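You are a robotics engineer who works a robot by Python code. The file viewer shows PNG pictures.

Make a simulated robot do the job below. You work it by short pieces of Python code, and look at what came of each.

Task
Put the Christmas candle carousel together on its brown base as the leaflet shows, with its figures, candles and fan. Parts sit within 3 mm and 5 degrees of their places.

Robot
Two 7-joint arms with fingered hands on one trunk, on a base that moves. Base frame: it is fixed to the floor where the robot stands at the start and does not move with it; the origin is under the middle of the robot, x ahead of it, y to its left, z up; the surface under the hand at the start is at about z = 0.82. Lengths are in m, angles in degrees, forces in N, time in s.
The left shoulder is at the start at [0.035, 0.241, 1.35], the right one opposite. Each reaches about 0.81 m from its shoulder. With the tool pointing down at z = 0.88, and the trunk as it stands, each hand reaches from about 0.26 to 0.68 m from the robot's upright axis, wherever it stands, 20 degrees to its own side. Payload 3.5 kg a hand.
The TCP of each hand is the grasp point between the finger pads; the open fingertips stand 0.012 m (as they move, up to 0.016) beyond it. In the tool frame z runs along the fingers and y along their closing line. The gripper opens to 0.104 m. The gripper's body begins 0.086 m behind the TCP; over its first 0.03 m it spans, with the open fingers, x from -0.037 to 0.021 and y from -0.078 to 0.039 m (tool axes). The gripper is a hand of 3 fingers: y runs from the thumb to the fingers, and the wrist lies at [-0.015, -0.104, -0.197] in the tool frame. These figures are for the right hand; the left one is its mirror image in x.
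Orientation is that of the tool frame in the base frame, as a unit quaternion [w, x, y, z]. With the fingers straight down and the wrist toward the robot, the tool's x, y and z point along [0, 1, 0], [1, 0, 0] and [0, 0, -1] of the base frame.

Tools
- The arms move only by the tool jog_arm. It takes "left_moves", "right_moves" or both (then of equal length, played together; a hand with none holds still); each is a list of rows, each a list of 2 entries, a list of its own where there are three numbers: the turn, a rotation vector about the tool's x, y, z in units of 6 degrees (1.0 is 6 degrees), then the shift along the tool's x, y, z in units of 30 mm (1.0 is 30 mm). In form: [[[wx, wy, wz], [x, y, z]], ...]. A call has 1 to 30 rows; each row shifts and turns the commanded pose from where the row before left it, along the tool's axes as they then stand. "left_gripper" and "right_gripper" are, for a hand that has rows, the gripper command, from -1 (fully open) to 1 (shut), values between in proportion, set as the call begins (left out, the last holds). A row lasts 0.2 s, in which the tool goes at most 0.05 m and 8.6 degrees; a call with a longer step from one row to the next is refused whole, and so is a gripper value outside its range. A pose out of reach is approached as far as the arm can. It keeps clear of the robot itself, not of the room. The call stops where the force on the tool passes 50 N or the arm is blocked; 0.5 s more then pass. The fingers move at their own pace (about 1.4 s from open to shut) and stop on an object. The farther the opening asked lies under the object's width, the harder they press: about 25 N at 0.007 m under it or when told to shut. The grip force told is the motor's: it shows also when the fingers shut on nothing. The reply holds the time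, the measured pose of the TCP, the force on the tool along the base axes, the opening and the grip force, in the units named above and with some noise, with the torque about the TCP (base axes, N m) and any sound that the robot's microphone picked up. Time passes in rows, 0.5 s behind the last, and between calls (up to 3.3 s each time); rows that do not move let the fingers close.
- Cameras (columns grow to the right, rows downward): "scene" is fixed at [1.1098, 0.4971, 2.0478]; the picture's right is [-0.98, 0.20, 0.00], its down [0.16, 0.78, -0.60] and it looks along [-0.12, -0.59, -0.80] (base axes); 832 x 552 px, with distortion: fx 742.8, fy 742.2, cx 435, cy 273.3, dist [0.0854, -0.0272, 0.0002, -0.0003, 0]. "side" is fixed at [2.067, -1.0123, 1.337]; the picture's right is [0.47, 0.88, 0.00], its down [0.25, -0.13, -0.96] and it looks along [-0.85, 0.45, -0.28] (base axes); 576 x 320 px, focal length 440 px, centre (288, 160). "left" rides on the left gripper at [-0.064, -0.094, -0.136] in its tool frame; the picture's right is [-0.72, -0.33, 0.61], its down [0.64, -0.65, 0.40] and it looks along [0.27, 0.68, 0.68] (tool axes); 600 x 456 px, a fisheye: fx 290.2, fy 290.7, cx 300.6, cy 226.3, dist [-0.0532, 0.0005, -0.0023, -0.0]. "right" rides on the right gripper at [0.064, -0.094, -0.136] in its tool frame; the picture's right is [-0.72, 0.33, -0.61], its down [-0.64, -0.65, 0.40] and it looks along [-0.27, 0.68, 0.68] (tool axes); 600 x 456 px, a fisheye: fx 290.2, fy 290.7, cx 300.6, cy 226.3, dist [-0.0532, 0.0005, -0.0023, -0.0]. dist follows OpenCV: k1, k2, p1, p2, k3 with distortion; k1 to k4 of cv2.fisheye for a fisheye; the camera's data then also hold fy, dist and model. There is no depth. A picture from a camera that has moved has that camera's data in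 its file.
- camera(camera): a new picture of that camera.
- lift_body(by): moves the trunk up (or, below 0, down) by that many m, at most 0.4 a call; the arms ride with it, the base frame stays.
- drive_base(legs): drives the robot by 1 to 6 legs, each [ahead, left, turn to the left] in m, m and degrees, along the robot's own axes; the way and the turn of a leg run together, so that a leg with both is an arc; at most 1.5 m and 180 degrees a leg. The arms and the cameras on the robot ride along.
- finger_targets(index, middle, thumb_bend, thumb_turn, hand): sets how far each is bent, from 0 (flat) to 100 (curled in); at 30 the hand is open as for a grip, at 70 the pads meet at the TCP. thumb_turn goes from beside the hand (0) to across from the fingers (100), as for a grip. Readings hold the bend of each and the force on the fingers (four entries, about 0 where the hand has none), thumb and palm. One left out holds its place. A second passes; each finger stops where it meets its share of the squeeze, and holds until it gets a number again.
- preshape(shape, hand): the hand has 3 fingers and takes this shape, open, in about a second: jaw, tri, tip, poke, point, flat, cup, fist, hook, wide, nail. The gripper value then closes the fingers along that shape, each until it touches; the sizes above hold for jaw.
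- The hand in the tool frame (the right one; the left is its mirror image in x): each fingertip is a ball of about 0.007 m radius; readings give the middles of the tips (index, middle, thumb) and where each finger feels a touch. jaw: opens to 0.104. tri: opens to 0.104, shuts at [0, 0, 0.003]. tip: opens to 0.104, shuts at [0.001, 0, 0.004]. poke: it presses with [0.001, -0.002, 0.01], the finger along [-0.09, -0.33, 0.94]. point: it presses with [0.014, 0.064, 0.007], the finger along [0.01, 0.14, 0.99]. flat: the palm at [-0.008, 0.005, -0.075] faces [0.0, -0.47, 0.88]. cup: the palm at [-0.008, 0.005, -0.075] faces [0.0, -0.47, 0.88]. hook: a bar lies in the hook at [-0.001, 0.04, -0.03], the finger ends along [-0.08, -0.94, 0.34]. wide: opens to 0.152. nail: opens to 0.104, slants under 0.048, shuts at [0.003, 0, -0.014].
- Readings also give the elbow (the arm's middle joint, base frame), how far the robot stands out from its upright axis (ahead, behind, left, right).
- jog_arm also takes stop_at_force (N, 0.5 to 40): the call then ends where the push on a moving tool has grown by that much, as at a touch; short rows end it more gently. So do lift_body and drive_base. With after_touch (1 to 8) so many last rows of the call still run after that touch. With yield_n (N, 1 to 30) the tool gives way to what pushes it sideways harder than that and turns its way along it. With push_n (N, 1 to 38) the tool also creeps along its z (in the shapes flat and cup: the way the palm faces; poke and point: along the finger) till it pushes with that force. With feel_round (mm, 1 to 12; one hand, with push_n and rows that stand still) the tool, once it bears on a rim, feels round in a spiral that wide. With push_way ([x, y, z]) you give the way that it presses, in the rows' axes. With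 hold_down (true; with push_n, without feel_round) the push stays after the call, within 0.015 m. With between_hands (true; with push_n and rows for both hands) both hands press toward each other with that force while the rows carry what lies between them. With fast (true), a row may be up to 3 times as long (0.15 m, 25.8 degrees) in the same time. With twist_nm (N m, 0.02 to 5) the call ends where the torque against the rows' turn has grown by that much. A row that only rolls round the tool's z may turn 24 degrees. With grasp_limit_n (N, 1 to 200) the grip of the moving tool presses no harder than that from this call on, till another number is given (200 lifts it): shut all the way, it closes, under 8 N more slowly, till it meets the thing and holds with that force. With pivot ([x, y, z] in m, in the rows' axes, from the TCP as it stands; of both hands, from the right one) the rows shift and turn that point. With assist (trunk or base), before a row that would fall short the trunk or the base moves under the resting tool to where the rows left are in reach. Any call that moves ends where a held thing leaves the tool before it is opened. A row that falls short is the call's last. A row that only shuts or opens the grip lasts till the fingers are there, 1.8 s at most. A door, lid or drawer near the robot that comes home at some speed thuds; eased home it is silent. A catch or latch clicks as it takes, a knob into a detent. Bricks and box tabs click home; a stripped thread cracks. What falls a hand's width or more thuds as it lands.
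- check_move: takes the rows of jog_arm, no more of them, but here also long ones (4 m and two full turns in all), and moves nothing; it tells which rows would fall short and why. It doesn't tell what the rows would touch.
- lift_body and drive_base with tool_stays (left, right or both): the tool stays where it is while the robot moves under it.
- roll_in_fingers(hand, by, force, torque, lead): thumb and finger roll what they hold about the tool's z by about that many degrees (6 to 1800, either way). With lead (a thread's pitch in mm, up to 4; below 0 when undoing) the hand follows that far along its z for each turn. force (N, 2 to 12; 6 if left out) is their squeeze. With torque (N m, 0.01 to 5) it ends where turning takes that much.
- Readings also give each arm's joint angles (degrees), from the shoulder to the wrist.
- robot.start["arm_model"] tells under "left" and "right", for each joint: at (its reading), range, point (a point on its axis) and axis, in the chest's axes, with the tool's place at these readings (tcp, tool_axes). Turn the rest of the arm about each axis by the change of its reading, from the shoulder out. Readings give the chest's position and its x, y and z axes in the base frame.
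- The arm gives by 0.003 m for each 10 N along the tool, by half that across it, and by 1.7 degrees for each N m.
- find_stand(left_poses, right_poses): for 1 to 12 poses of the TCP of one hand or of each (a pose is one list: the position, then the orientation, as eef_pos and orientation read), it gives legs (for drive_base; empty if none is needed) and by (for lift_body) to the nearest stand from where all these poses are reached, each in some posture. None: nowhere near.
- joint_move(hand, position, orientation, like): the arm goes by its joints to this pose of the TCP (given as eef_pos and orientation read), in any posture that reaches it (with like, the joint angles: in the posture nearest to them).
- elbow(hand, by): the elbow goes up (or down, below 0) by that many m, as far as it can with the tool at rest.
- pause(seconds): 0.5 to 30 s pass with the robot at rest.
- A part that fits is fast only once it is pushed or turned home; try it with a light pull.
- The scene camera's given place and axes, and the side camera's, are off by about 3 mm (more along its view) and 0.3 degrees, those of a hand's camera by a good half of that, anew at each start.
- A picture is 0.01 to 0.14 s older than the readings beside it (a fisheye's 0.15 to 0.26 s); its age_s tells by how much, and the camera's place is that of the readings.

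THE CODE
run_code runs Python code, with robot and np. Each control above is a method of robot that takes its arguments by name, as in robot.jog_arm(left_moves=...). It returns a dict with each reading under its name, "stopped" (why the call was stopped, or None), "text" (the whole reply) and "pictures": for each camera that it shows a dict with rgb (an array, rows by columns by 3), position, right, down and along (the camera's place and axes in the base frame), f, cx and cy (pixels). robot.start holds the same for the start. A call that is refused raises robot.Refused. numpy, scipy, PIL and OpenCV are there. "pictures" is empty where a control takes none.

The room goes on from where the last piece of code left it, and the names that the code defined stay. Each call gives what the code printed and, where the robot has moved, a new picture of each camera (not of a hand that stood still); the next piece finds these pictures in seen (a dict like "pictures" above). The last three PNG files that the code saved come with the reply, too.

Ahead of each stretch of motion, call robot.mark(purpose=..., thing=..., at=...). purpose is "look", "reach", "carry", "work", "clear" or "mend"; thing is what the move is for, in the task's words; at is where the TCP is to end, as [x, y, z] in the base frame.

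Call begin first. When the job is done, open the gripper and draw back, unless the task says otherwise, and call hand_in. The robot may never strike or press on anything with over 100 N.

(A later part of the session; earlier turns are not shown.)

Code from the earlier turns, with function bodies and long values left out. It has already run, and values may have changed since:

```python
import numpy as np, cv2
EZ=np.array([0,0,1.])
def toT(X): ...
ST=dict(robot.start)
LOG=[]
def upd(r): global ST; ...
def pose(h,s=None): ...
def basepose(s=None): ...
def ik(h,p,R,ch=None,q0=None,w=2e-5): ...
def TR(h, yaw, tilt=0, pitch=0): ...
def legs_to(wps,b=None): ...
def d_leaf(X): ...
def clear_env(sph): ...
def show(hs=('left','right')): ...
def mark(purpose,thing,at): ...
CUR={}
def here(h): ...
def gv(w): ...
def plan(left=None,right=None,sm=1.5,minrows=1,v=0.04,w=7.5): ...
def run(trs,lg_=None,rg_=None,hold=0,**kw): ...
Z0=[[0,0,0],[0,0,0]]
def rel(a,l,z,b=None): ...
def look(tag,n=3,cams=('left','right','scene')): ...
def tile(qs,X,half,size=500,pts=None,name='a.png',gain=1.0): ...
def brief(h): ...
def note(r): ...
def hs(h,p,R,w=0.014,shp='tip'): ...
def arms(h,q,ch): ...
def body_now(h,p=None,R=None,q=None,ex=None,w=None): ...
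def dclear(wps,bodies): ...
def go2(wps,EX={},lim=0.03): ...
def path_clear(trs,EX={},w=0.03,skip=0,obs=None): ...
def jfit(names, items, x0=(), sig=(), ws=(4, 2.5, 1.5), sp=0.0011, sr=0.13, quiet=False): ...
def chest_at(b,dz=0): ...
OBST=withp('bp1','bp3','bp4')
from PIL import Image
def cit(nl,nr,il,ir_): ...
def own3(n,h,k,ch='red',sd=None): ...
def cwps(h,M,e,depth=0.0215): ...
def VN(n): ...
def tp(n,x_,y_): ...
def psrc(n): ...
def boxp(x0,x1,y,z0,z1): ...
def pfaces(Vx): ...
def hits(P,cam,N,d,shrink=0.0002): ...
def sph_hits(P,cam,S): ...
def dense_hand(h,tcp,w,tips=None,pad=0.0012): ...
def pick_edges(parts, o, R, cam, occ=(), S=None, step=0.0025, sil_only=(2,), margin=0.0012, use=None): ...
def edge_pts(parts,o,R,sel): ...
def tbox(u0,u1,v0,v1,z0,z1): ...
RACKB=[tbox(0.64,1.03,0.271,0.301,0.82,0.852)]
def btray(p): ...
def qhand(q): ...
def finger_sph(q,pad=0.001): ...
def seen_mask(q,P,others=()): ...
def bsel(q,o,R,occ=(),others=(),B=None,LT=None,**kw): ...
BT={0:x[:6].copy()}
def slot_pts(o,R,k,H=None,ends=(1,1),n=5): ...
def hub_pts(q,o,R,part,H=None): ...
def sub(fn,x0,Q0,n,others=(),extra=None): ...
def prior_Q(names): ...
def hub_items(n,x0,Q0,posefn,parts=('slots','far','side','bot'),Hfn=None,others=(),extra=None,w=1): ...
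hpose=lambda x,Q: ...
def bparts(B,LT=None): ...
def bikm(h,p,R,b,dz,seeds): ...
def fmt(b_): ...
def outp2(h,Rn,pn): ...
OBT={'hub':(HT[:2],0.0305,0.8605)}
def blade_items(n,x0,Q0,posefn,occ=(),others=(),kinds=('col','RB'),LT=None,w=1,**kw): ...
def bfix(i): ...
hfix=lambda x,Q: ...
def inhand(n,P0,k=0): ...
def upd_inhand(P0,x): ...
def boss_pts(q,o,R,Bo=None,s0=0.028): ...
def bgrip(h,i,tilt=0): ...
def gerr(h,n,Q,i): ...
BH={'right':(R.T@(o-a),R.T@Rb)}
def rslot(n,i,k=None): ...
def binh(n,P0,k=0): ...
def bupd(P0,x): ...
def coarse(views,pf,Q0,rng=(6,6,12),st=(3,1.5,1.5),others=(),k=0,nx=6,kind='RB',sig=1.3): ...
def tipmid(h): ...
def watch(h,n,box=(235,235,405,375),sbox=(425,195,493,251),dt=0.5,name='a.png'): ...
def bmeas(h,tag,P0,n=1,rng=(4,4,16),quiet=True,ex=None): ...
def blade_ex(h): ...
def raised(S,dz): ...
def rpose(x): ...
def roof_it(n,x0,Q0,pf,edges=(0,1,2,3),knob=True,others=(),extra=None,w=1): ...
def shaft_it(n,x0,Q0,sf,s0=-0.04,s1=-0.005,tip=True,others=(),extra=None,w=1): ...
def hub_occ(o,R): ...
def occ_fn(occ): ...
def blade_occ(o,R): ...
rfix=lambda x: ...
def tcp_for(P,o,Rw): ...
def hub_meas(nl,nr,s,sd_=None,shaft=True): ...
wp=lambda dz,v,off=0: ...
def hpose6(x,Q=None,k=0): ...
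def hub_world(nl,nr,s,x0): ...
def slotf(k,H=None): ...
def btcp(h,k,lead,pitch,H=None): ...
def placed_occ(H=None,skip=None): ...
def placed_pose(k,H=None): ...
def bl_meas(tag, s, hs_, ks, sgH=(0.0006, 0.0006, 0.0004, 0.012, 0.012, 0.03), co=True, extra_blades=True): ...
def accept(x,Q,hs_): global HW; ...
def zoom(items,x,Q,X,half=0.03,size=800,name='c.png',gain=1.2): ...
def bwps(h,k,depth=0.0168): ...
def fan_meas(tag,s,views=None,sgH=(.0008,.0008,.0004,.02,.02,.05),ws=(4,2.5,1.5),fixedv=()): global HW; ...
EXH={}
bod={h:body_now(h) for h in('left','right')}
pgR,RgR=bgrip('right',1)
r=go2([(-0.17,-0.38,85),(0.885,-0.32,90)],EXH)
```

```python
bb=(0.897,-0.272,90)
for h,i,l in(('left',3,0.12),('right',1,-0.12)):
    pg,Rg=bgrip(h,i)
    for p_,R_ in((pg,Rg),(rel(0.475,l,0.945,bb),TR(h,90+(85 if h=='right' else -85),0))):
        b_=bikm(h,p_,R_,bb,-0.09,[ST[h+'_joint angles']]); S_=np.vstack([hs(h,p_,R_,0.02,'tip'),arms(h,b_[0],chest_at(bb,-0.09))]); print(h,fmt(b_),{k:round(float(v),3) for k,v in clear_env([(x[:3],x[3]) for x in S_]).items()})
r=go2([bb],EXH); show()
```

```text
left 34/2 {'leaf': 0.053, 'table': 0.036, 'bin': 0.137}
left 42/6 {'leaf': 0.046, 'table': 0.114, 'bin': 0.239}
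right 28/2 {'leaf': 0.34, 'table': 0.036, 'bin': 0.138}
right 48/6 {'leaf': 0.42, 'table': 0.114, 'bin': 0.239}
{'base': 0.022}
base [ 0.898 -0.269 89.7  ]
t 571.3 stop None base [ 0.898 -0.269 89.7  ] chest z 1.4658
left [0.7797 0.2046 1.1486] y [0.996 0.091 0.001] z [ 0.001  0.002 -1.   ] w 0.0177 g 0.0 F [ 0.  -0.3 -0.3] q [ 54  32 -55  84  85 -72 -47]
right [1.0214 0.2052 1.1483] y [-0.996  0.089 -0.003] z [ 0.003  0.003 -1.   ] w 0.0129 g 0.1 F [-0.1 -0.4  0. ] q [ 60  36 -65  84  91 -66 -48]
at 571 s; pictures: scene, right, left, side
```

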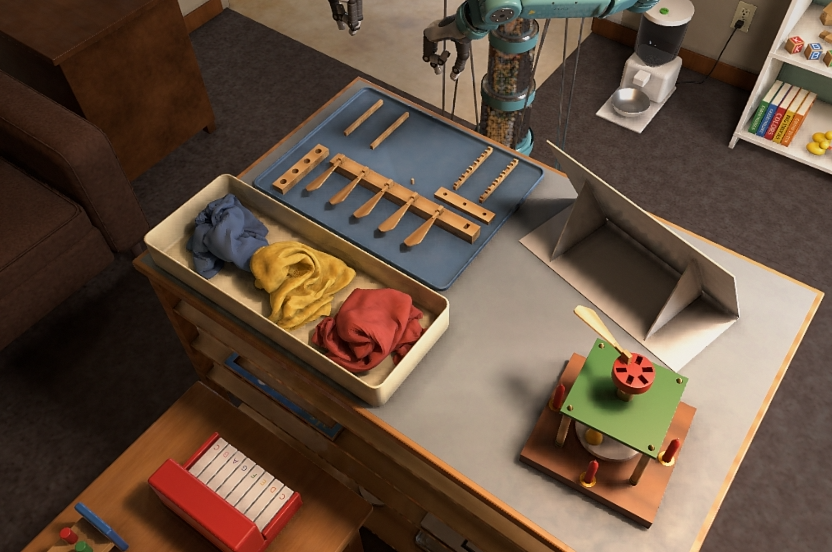

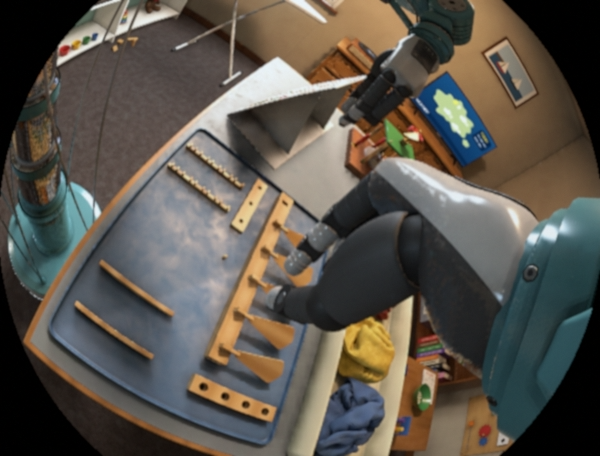

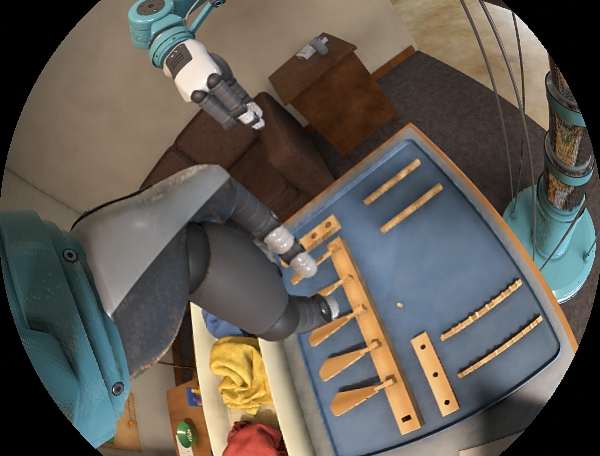

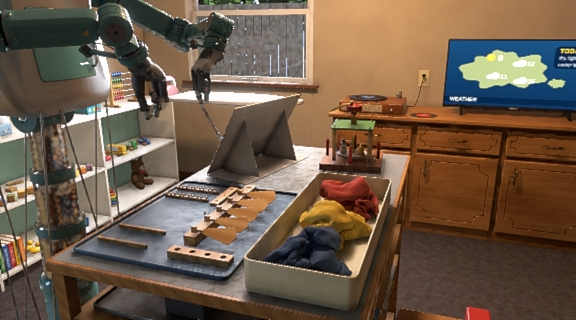

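```python
print({k:(toT(np.array(v)).round(3) if 'elbow' in k else v) for k,v in ST.items() if 'elbow' in k})
b=basepose(); pl,Rl=pose('left')
for dz in(0.114,0.05,0,-0.04,-0.08,-0.1):
    p_=pl+EZ*(dz-0.114); q,e=ik('left',p_,Rl,chest_at(b,dz),ST['left_joint angles']); A=arms('left',q,chest_at(b,dz)); d=np.array([d_leaf(x[:3])-x[3] for x in A]); j=d.argmin()
    print(dz,q.round(),d.min().round(3),toT(A[j,:3]).round(3),A[j,3])
psrc('arms')
```

```text
{'left_elbow': array([ 0.517, -0.022,  1.321]), 'right_elbow': array([ 1.292, -0.018,  1.343])}
0.114 [ 54.  34. -54.  88.  84. -72. -45.] 0.214 [0.608 0.12  1.334] 0.05
0.05 [ 54.  34. -54.  88.  84. -72. -45.] 0.155 [0.608 0.12  1.27 ] 0.05
0 [ 54.  34. -54.  88.  84. -72. -45.] 0.112 [0.608 0.12  1.22 ] 0.05
-0.04 [ 55.  35. -54.  90.  84. -72. -44.] 0.078 [0.607 0.121 1.179] 0.05
-0.08 [ 55.  36. -53.  92.  83. -72. -43.] 0.05 [0.605 0.123 1.138] 0.05
-0.1 [ 55.  36. -53.  93.  83. -72. -42.] 0.04 [0.604 0.123 1.118] 0.05
none arms
at 571 s; pictures: none, as the robot has not moved
```

```python
r=upd(robot.lift_body(by=-0.195)); CUR.clear(); note(r); show()
def pick_plan(pairs,up=0.025):
    W={}
    for h,i in pairs:
        pg,Rg=bgrip(h,i); p0,R0=here(h); off=p0-pg; off[2]=0
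        W[h]=[(pg+0.055*EZ+0.25*off,Rg),(pg+up*EZ,Rg,0.02)]
    return W
trs=plan(**pick_plan([('left',3),('right',1)])); path_clear(trs,w=0.02,obs={k:v for k,v in OBT.items() if k not in('hub','tab5')}); print(OBT.keys())
```

```text
t 574.3 stop None base [ 0.898 -0.269 89.7  ] chest z 1.2713
left [0.7803 0.2028 0.9563] y [0.996 0.091 0.002] z [ 0.001  0.004 -1.   ] w 0.0177 g 0.0 F [-0.8  0.2 -0.4] q [ 49  31 -44  92  77 -79 -44]
right [1.0208 0.2027 0.9554] y [-0.996  0.089 -0.001] z [ 0.002  0.004 -1.   ] w 0.0129 g 0.1 F [-0.5 -0.4 -0.1] q [ 51  33 -47  92  80 -77 -44]
left ik 0.0000 margin 35 j2 [ 61  12 -47  45  78 -76 -74] leaf:53 leaf:48 leaf:41 leaf:42 tab3:38 tab3:27 tab3:18 tab3:15
right ik 0.0000 margin 28 j2 [ 64   5 -51  40  79 -72 -71] tab0:104 tab0:97 tab0:78 tab1:57 tab1:39 tab1:27 tab1:17 tab1:15
hands 0.041
dict_keys(['hub', 'tab0', 'tab1', 'tab2', 'tab3', 'tab4', 'tab5'])
at 574 s; pictures: scene, right, left, side
```

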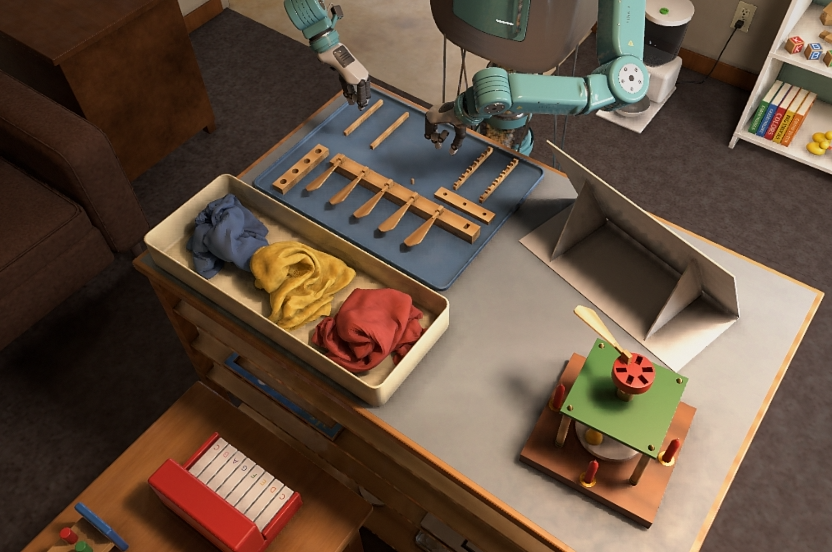

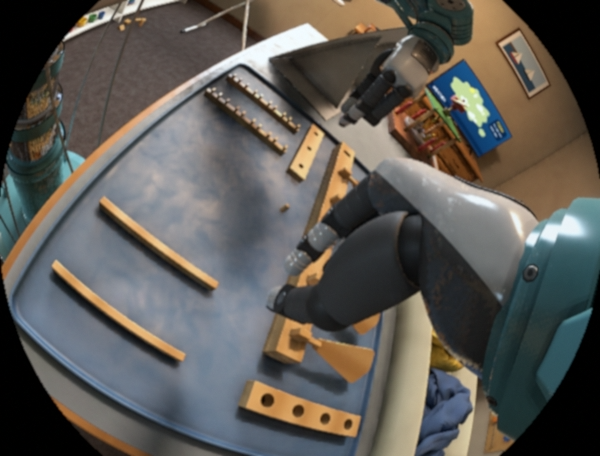

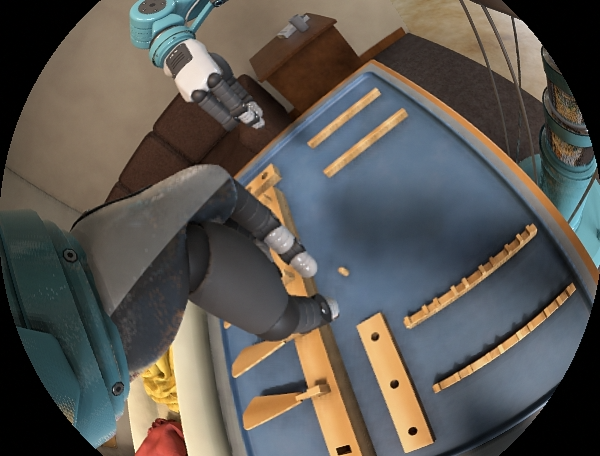

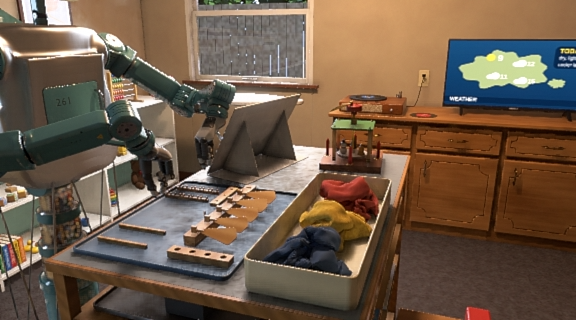

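```python
def pick_plan(pairs):
    W={}
    for h,i in pairs:
        pg,Rg=bgrip(h,i); p0,R0=here(h); off=p0-pg; off[2]=0
        W[h]=[(pg+0.055*EZ+0.25*off,Rg),(pg+0.025*EZ,Rg,0.02),(pg,Rg,0.008)]
    return W
trs=plan(**pick_plan([('left',3),('right',1)])); path_clear(trs,w=0.02,obs={k:v for k,v in OBT.items() if k in('tab0','tab2','tab4')})
mark('reach','blades',pgR)
r=run(trs,lg_=gv(0.019),rg_=gv(0.019),hold=2); show(); brief('left'); brief('right')
def pick_reg(tag,pairs,size=700):
    look(tag,2,[h for h,_ in pairs]); names=[h[0]+tag for h,_ in pairs]; Q0=prior_Q(names); ot=list(Q0.values()); items=[]
    for h,i in pairs:
        for j in REM:
            if abs(j-i)<=1: items+=blade_items(h[0]+tag,[],Q0,bfix(j),RACKB,ot,w=1 if j==i else 0.5)
    x,Q=jfit(names,items); ts=[]; E={}
    for h,i in pairs:
        E[h]=gerr(h,h[0]+tag,Q,i); q=Q[h[0]+tag]; CUR[h]=q['tcp']
        tile([q],btray(BT[i])[0],0.04,size,np.vstack([it[2](x,q,Q)[0] for it in items if it[0]==h[0]+tag]),'a.png',1.3); ts.append(np.array(Image.open('a.png')))
    Image.fromarray(np.hstack(ts)).save('a.png'); return Q,E
REM=[0,1,2,3,4]
Q,E=pick_reg('pb',[('left',3),('right',1)]); print(E)
```

```text
left ik 0.0000 margin 32 j2 [ 61   9 -47  39  79 -73 -79] leaf:53 leaf:48 leaf:41 leaf:44 leaf:48 tab2:42 tab2:35 tab2:31 tab2:28 tab2:26 tab2:25
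right ik 0.0000 margin 26 j2 [ 63   3 -51  33  80 -69 -77] tab0:104 tab0:96 tab0:75 tab0:55 tab0:45 tab0:40 tab2:38 tab2:32 tab2:29 tab2:27 tab2:26
hands 0.041
left miss mm [-0.3 -0.4 -0.7] deg [ 0.  0. -0.]
right miss mm [-0.1  0.4  0.3] deg [ 0.1 -0.   0. ]
t 576.8 stop None base [ 0.898 -0.269 89.7  ] chest z 1.2712
left [0.8013 0.2915 0.8659] y [ 1. -0.  0.] z [ 0.  0. -1.] w 0.0177 g 0.0 F [-0.7 -0.9  0.3] q [ 61   9 -46  38  78 -74 -80]
right [0.9367 0.292  0.8672] y [-1.    -0.    -0.001] z [ 0.001  0.002 -1.   ] w 0.0189 g 0.0 F [-0.8 -0.4  0. ] q [ 63   2 -50  32  79 -69 -77]
left w 0.0177 g 0.0 ff [0.0, 0.0, 0.0, 0.0, 0.0, 0.0] tips [[0.0002, 0.0161, 0.005], [0.0081, -0.0035, -0.0472], [-0.0001, -0.0179, 0.0032]] touch None F [-0.2  0.1 -0.1]
right w 0.0189 g 0.0 ff [0.1, 0.1, 0.1, 0.0, 0.0, 0.1] tips [[0.001, 0.0155, 0.0039], [-0.009, -0.0023, -0.0471], [-0.0001, -0.0183, 0.0035]] touch None F [-0.  -0.4 -0.3]
jfit ['12/21', '16/25', '32/35', '26/34', '45/48', '20/32', '51/55', '22/32', '33/37', '2/12']
  lpb [-2.5  1.6 -0.2] [0.07 0.16 0.27] sd [0.2 0.1 0.2]
  rpb [-0.6 -0.3 -0.5] [-0.07 -0.04  0.06] sd [0.1 0.2 0.2]
left pinch in blade mm [ 5.3  2.6 -6.6] axis [-0.005 -1.    -0.011]
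tile lpb (np.int64(251), np.int64(212)) 5.469
right pinch in blade mm [ 5.   0.  -4.6] axis [0.001 1.    0.01 ]
tile rpb (np.int64(220), np.int64(210)) 5.385
{'left': array([-0.0012,  0.0024, -0.0021]), 'right': array([ 0.0004,  0.0004, -0.0001])}
at 577 s; pictures: scene, right, left, side, a.png
```

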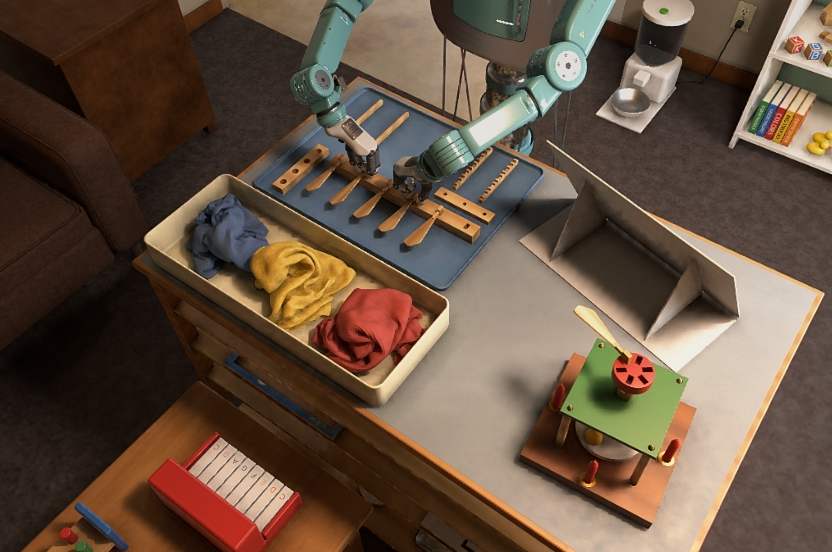

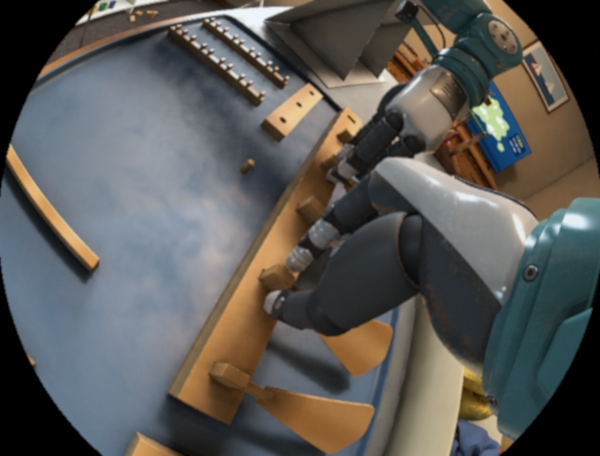

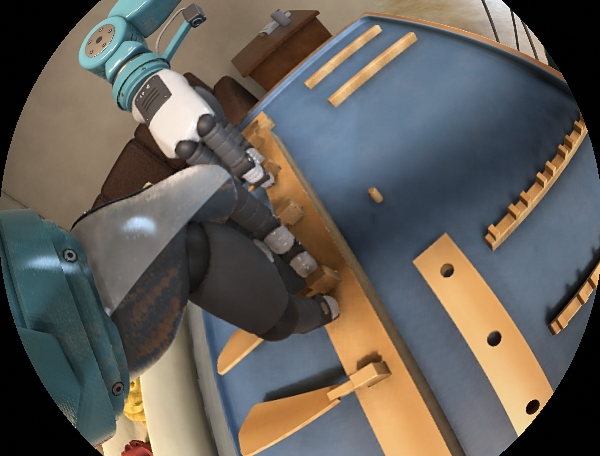

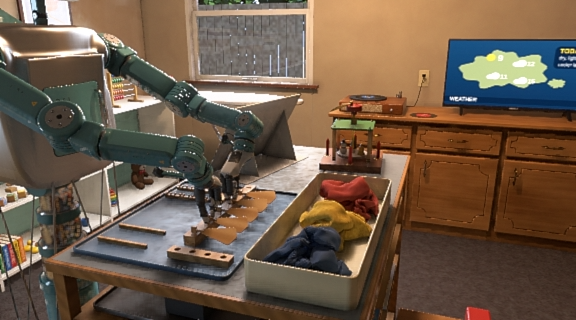

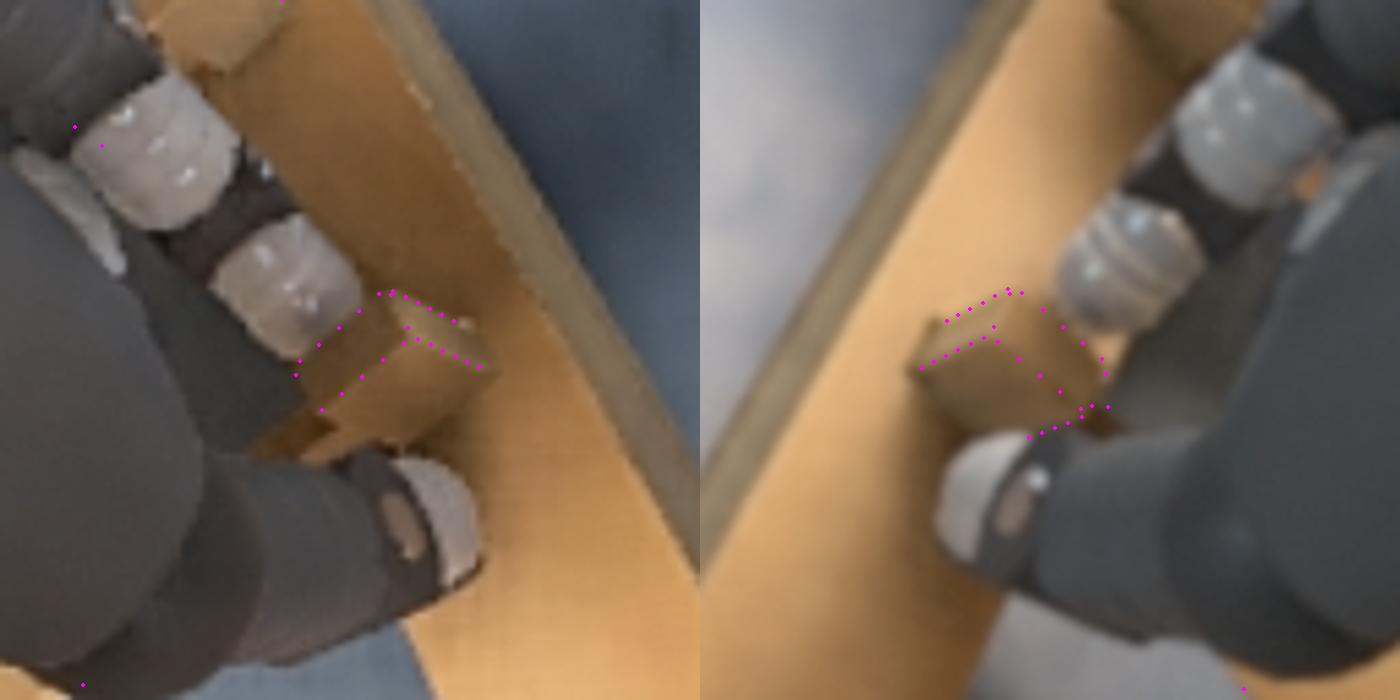

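```python
a,R=here('left'); tgt=(a-E['left'],R)
trs=plan(left=[(tgt[0],R,0.003)],sm=0.5); r=run(trs,hold=1)
Q,E=pick_reg('pb2',[('left',3),('right',1)]); print(E)
for h,i in(('left',3),('right',1)):
    a,R=Q[h[0]+'pb2']['tcp']; o,Rb=btray(BT[i]); BH[h]=(R.T@(o-a),R.T@Rb)
```

```text
left miss mm [2.3 0.  0. ] deg [-0.3 -0.   0.3]
jfit ['11/16', '19/24', '32/37', '26/33', '44/46', '23/32', '51/55', '24/32', '34/37', '1/12']
  lpb2 [-3.3  0.9 -0.6] [0.07 0.16 0.25] sd [0.2 0.1 0.2]
  rpb2 [-0.8 -0.8 -0.8] [-0.04 -0.08 -0.02] sd [0.1 0.2 0.2]
left pinch in blade mm [ 4.9  0.7 -5.1] axis [-0.005 -1.    -0.011]
tile lpb2 (np.int64(253), np.int64(215)) 5.469
right pinch in blade mm [ 4.6 -0.  -5. ] axis [0.001 1.    0.009]
tile rpb2 (np.int64(221), np.int64(210)) 5.385
{'left': array([-0.0002,  0.0008, -0.0006]), 'right': array([ 0.0001,  0.    , -0.0005])}
at 578 s; pictures: scene, side, a.png
```

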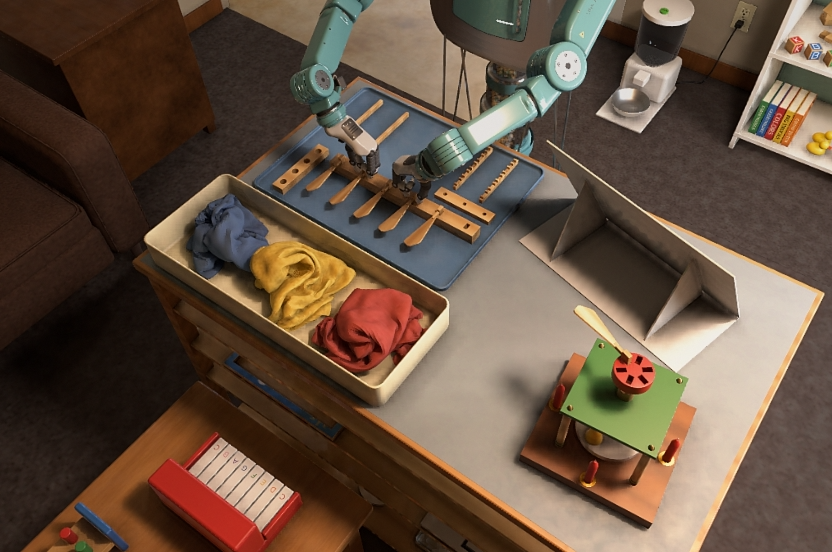

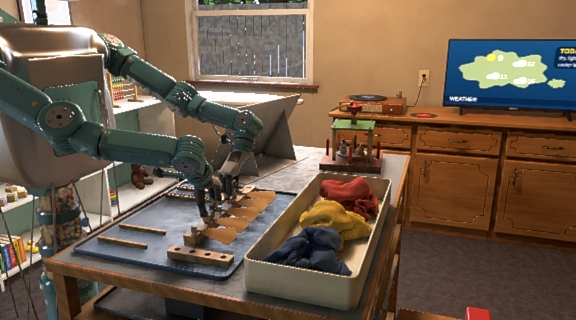

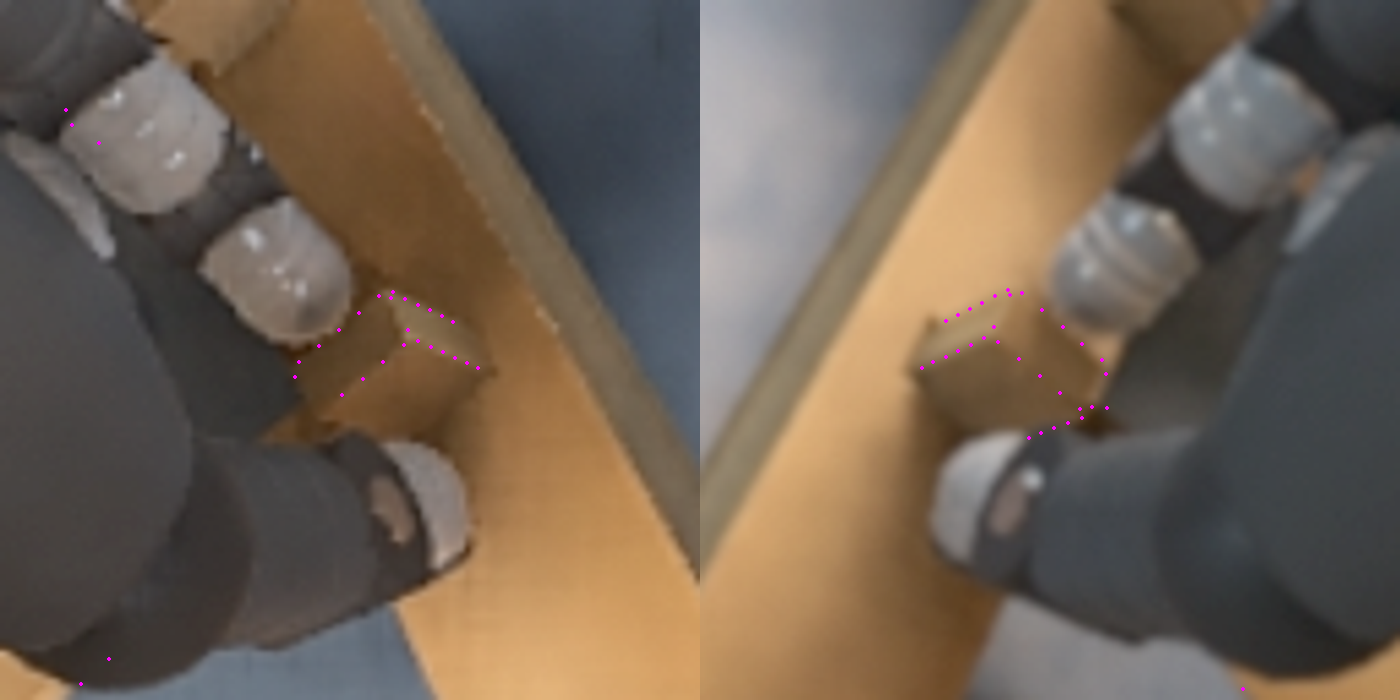

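```python
r=upd(robot.jog_arm(left_moves=[Z0],right_moves=[Z0],left_gripper=1.0,right_gripper=1.0,grasp_limit_n=5)); note(r); CUR.clear(); brief('left'); brief('right'); print(ST['clock'])
```

```text
left w 0.0021 g 5.5 ff [4.3, 0.0, 0.0, 0.0, 6.1, 0.1] tips [[-0.0012, 0.0093, 0.0037], [0.009, -0.0032, -0.0524], [0.0002, -0.0085, 0.0036]] touch [[-0.0011, 0.0041, 0.0043], None, [-0.0003, -0.0039, 0.0039]] F [-0.7 -0.   0.2]
right w 0.004 g 5.0 ff [3.9, 0.0, 0.1, 0.0, 5.8, 0.0] tips [[0.0007, 0.0081, 0.0042], [-0.0091, -0.0035, -0.0529], [-0.0005, -0.0093, 0.0026]] touch [[0.0008, 0.0039, 0.004], None, [-0.0002, -0.0045, 0.003]] F [ 0.8 -0.   0.2]
579.2
at 579 s; pictures: scene, right, left, side
```

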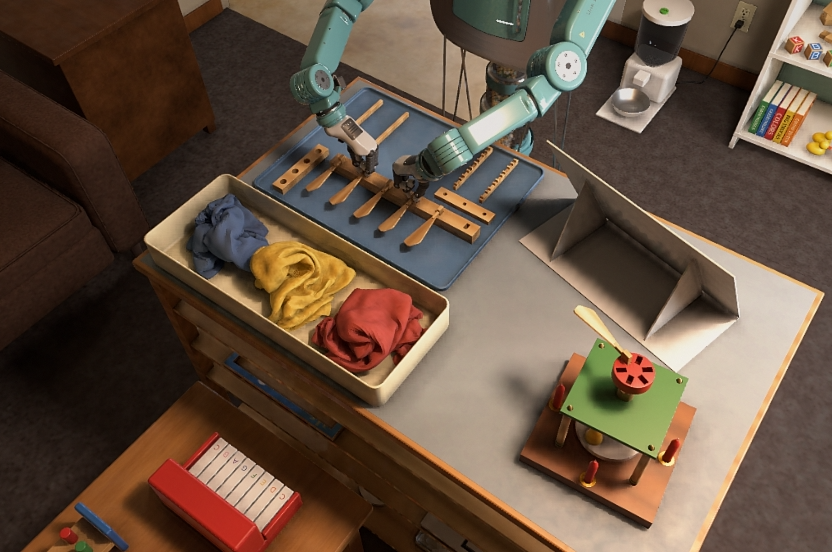

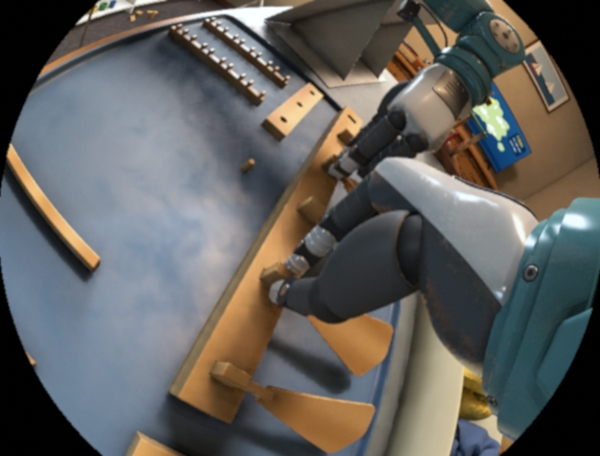

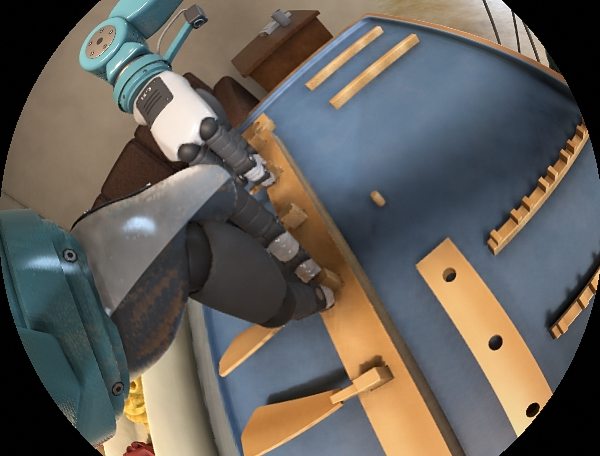

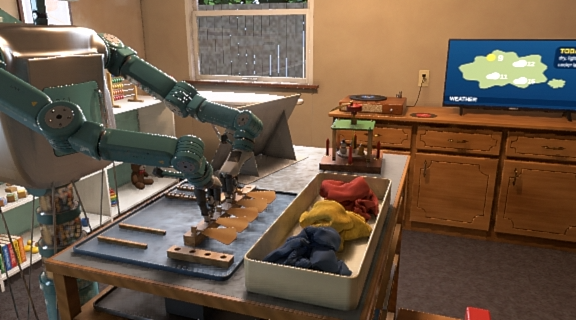

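```python
W={}
b=basepose()
for h,l in(('left',0.11),('right',-0.11)):
    a,R=here(h); W[h]=[(a+0.02*EZ,R,0.005),(a+0.05*EZ,R,0.015),(rel(0.49,l,0.958),R,0.025)]
    EXH[h]=blade_ex(h)
trs=plan(**W); path_clear(trs,EXH,w=0.008,obs={k:v for k,v in OBT.items() if k in('tab0','tab2','tab4')})
mark('carry','blades',btcp('right',4,(0.006,0,0.004),9)[0])
r=run(trs,hold=2); show(); brief('left'); brief('right')
ts=[]
for h in('left','right'):
    P,items,x,Q=bmeas(h,'c1',BH[h]); q=Q[h[0]+'c1']; a,R=q['tcp']
    tile([q],a+R@(P[0]+P[1]@np.array([0.03,0,-0.01])),0.08,700,np.vstack([it[2](x,q,Q)[0] for it in items]),'a.png',1.3); ts.append(np.array(Image.open('a.png'))); globals()['P_'+h]=P
Image.fromarray(np.hstack(ts)).save('a.png')
```

```text
left ik 0.0000 margin 32 j2 [ 53  26 -44  83  79 -83 -52] table:14 table:16 table:20 table:24 table:29 table:34 table:44 tab2:51 leaf:51 leaf:49 leaf:46 leaf:47 leaf:49
right ik 0.0000 margin 26 j2 [ 54  29 -47  84  81 -80 -51] table:14 table:16 table:20 table:25 table:30 table:38 tab0:50 tab0:50 tab0:47 tab0:50 tab0:56 tab0:62 tab0:65
hands 0.04
left miss mm [-0.6 -1.1 -1.7] deg [ 0.1 -0.   0. ]
right miss mm [-0.4  0.7 -1. ] deg [0.  0.1 0. ]
t 582.1 stop None base [ 0.898 -0.269 89.7  ] chest z 1.2714
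left [0.7896 0.2209 0.9563] y [1. 0. 0.] z [ 0.  0. -1.] w 0.0021 g 5.2 F [0.5 1.3 0.1] q [ 53  26 -45  83  79 -82 -52]
right [1.0098 0.2215 0.957 ] y [-1.     0.002 -0.001] z [ 0.001  0.004 -1.   ] w 0.0035 g 5.3 F [-0.   0.6  0.1] q [ 55  28 -48  84  81 -80 -52]
left w 0.0021 g 5.2 ff [5.0, 0.0, 0.0, 0.0, 5.1, 0.0] tips [[-0.0008, 0.0104, 0.0043], [0.009, -0.0028, -0.0571], [0.0002, -0.009, 0.0029]] touch [[-0.0005, 0.0051, 0.0039], None, [0.0007, -0.0025, 0.0038]] F [0.3 0.1 0.1]
right w 0.0035 g 5.3 ff [4.7, 0.1, 0.0, 0.1, 4.6, 0.0] tips [[0.0011, 0.0099, 0.0041], [-0.0081, -0.0031, -0.056], [-0.0005, -0.0093, 0.0026]] touch [[0.0007, 0.0052, 0.0049], None, [0.0003, -0.0027, 0.0025]] F [ 0.1 -0.4 -0.1]
582.1 rpy [ 2.2  3.6 -0.6] pinch pt [-1.   0.   3.5] front foot [-0.2 -1.  31.6] [[-0.0008, 0.0104, 0.0043], [0.0002, -0.009, 0.0029]] 5.0
tile lc1 (np.int64(184), np.int64(197)) 3.153
582.1 rpy [-3.2  4.   1.1] pinch pt [ 1.7 -0.7  1.9] front foot [ 1.1 -2.2 30. ] [[0.0011, 0.0099, 0.0041], [-0.0005, -0.0093, 0.0026]] 4.7
tile rc1 (np.int64(199), np.int64(193)) 3.182
at 582 s; pictures: scene, right, left, side, a.png
```

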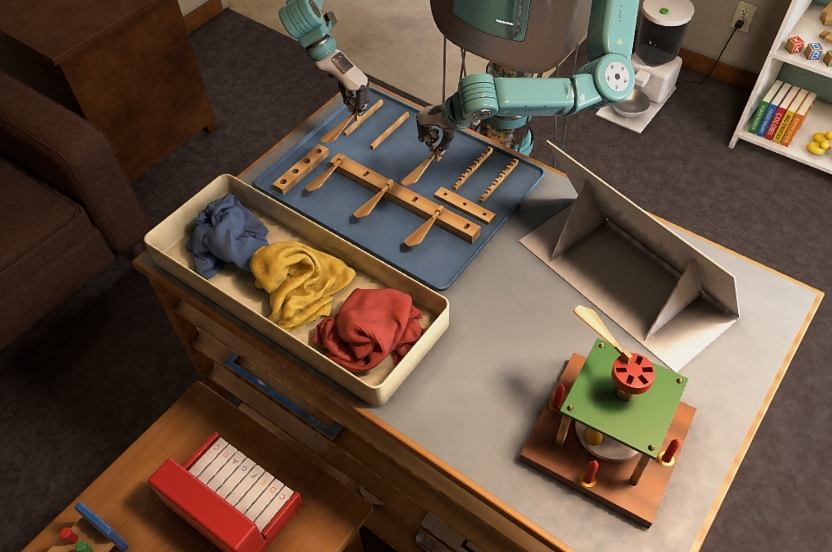

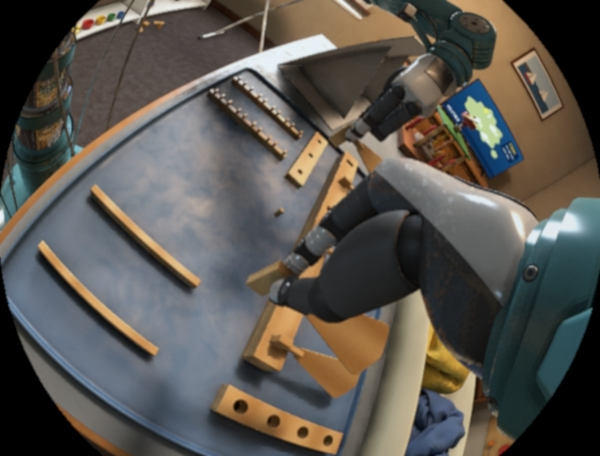

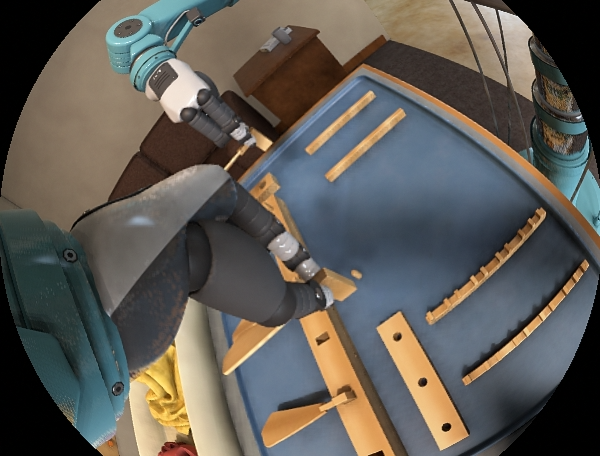

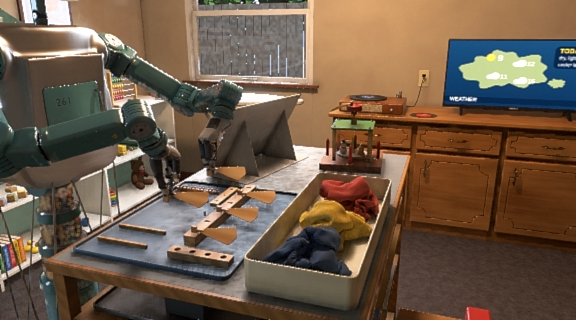

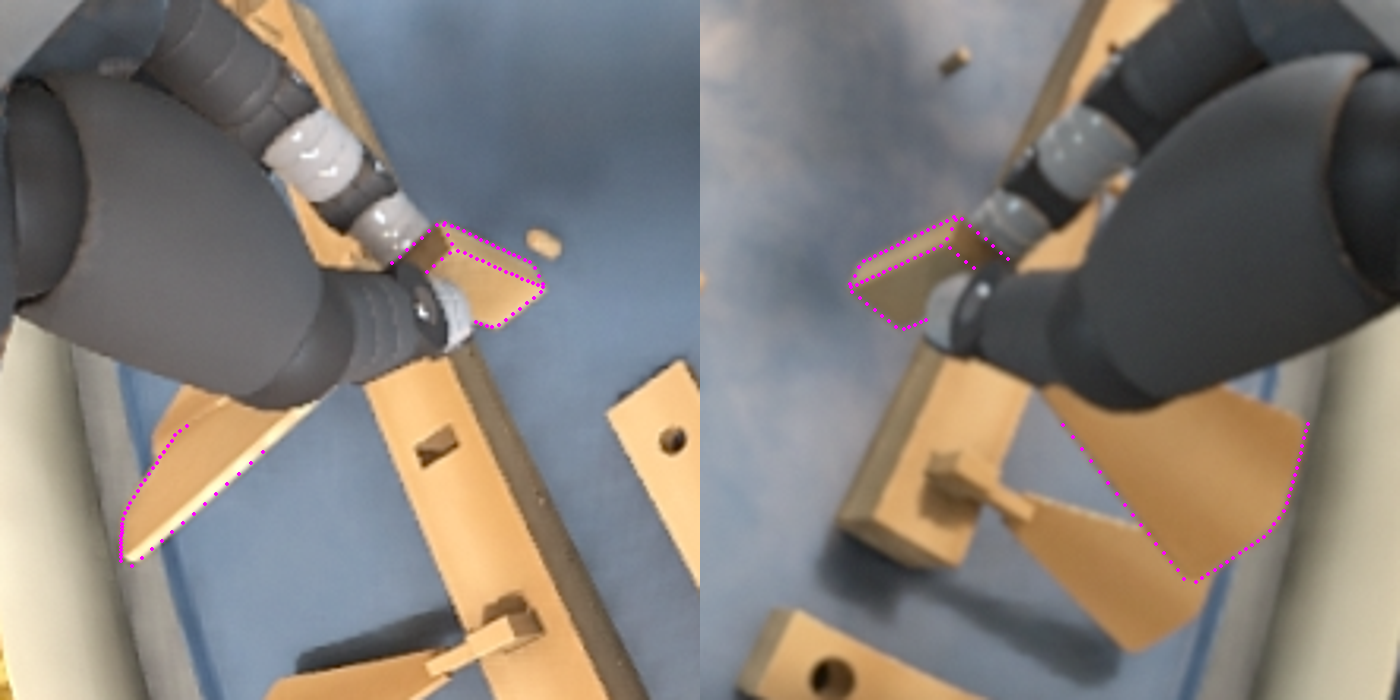

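```python
BH['left']=P_left; BH['right']=P_right; REM=[0,2,4]
for h in BH: EXH[h]=blade_ex(h)
for bb in((-0.30,0.533,0),(-0.33,0.533,0),(-0.27,0.533,0),(-0.30,0.56,0),(-0.30,0.50,0)):
    print(bb,[fmt(bikm(h,*btcp(h,k,ld_,pt),bb,0.115,[ST[h+'_joint angles']])) for h,k in(('left',1),('right',4)) for ld_,pt in(((0.006,0,0.004),9),((0.007,0,-0.016),1))])
r=upd(robot.lift_body(by=0.195)); CUR.clear(); note(r); show()
bod={h:body_now(h,ex=EXH[h]) for h in('left','right')}
for w in ([(-0.17,-0.38,85),(-0.30,0.533,0)],[(-0.17,-0.38,85),(-0.32,0.533,0)]): print(dclear(w,bod))
```

```text
(-0.3, 0.533, 0) ['24/2', '23/2', '27/2', '26/2']
(-0.33, 0.533, 0) ['23/2', '22/2', '26/2', '25/2']
(-0.27, 0.533, 0) ['24/2', '24/2', '27/2', '27/2']
(-0.3, 0.56, 0) ['21/2', '20/2', '30/2', '29/2']
(-0.3, 0.5, 0) ['27/2', '27/2', '24/2', '23/2']
t 585.1 stop None base [ 0.898 -0.268 89.7  ] chest z 1.466
left [0.7898 0.2213 1.1515] y [ 1.    -0.     0.002] z [ 0.002 -0.001 -1.   ] w 0.003 g 4.7 F [-0.4  0.6 -0.6] q [ 50  21 -39  75  75 -86 -57]
right [1.0114 0.22   1.1517] y [-1.    -0.    -0.003] z [ 0.003  0.001 -1.   ] w 0.0033 g 4.9 F [ 0.3 -0.3  0.1] q [ 50  22 -40  75  76 -85 -57]
{'base': 0.018, 'lleaf': 0.034, 'lcar': 0.072, 'rleaf': 0.037, 'rcar': 0.046}
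{'base': 0.018, 'lleaf': 0.034, 'lcar': 0.073, 'rleaf': 0.037, 'rcar': 0.047}
at 585 s; pictures: scene, right, left, side
```

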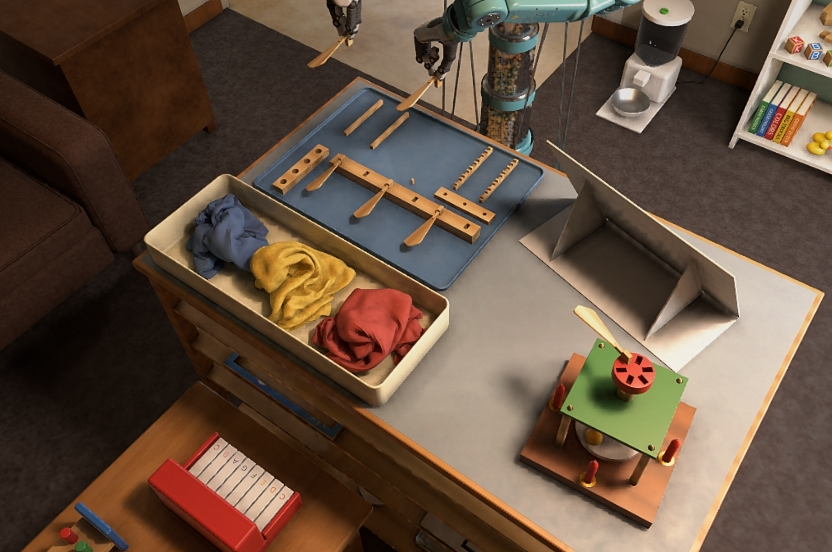

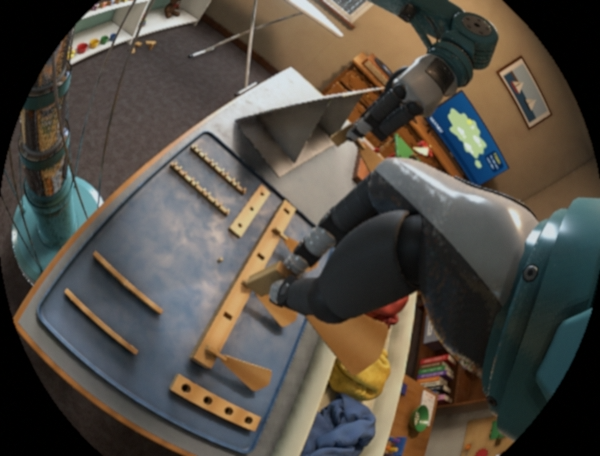

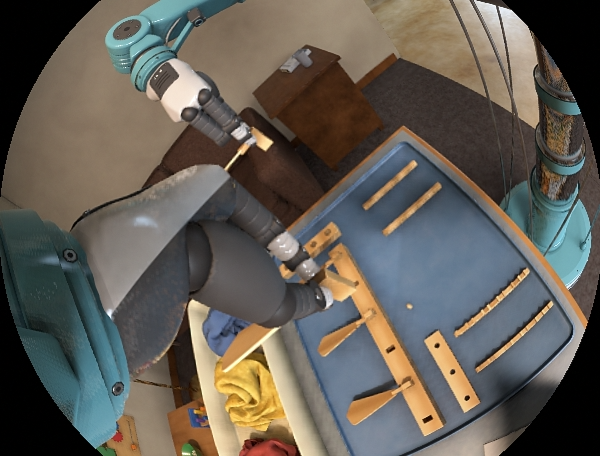

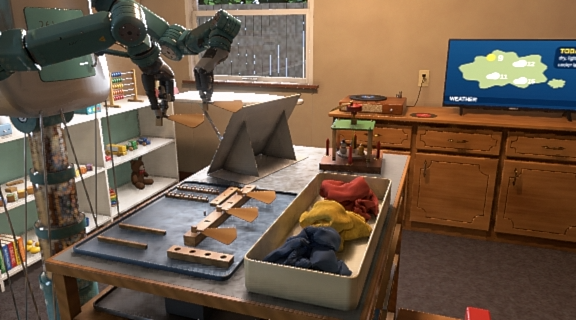

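```python
r=go2([(-0.17,-0.38,85),(-0.30,0.533,0)],EXH); show(); brief('left'); brief('right')
def held_meas(tag,hs_=('left','right')):
    ts=[]; out={}
    for h in hs_:
        P,items,x,Q=bmeas(h,tag,BH[h]); q=Q[h[0]+tag]; a,R=q['tcp']
        tile([q],a+R@(P[0]+P[1]@np.array([0.03,0,-0.01])),0.08,700,np.vstack([it[2](x,q,Q)[0] for it in items]),'a.png',1.3); ts.append(np.array(Image.open('a.png'))); out[h]=P
    Image.fromarray(np.hstack(ts)).save('a.png'); return out
PP=held_meas('c2')
```

```text
{'base': 0.018, 'lleaf': 0.034, 'lcar': 0.072, 'rleaf': 0.037, 'rcar': 0.046}
{'cut short': 'leg 2'}
base [-0.3    0.524 -0.6  ]
t 595.9 stop None base [-0.3    0.524 -0.6  ] chest z 1.4651
left [0.1907 0.6288 1.1526] y [-0.008 -1.     0.002] z [ 0.001 -0.002 -1.   ] w 0.003 g 4.8 F [-0.6 -0.4  0. ] q [ 50  21 -39  75  75 -86 -57]
right [0.1898 0.4092 1.1511] y [ 0.008  1.    -0.002] z [ 0.001 -0.002 -1.   ] w 0.0033 g 5.1 F [-1.1  0.9 -1. ] q [ 50  22 -40  75  76 -85 -57]
left w 0.003 g 4.8 ff [4.6, 0.1, 0.1, 0.0, 4.6, 0.0] tips [[-0.0006, 0.0087, 0.0038], [0.009, -0.0028, -0.0571], [0.0002, -0.009, 0.0029]] touch [[-0.0005, 0.0035, 0.0032], None, [-0.0003, -0.0039, 0.0029]] F [-0.6 -0.4  0. ]
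right w 0.0033 g 5.1 ff [4.8, 0.0, 0.1, 0.0, 4.7, 0.0] tips [[0.0009, 0.0092, 0.0043], [-0.0084, -0.0031, -0.0567], [-0.0005, -0.0093, 0.0026]] touch [[0.001, 0.0053, 0.0043], None, [-0.0003, -0.003, 0.0036]] F [-1.1  0.9 -1. ]
595.9 rpy [ 4.6  5.5 -4. ] pinch pt [-0.6 -0.1  3.6] front foot [-0.7 -2.3 31.7] [[-0.0006, 0.0087, 0.0038], [0.0002, -0.009, 0.0029]] 4.6
tile lc2 (np.int64(185), np.int64(197)) 3.182
595.9 rpy [-3.7  4.8  1.6] pinch pt [ 1.7 -1.4  1.6] front foot [ 1.5 -3.2 29.7] [[0.0009, 0.0092, 0.0043], [-0.0005, -0.0093, 0.0026]] 4.8
tile rc2 (np.int64(198), np.int64(194)) 3.182
at 596 s; pictures: scene, right, left, side, a.png
```

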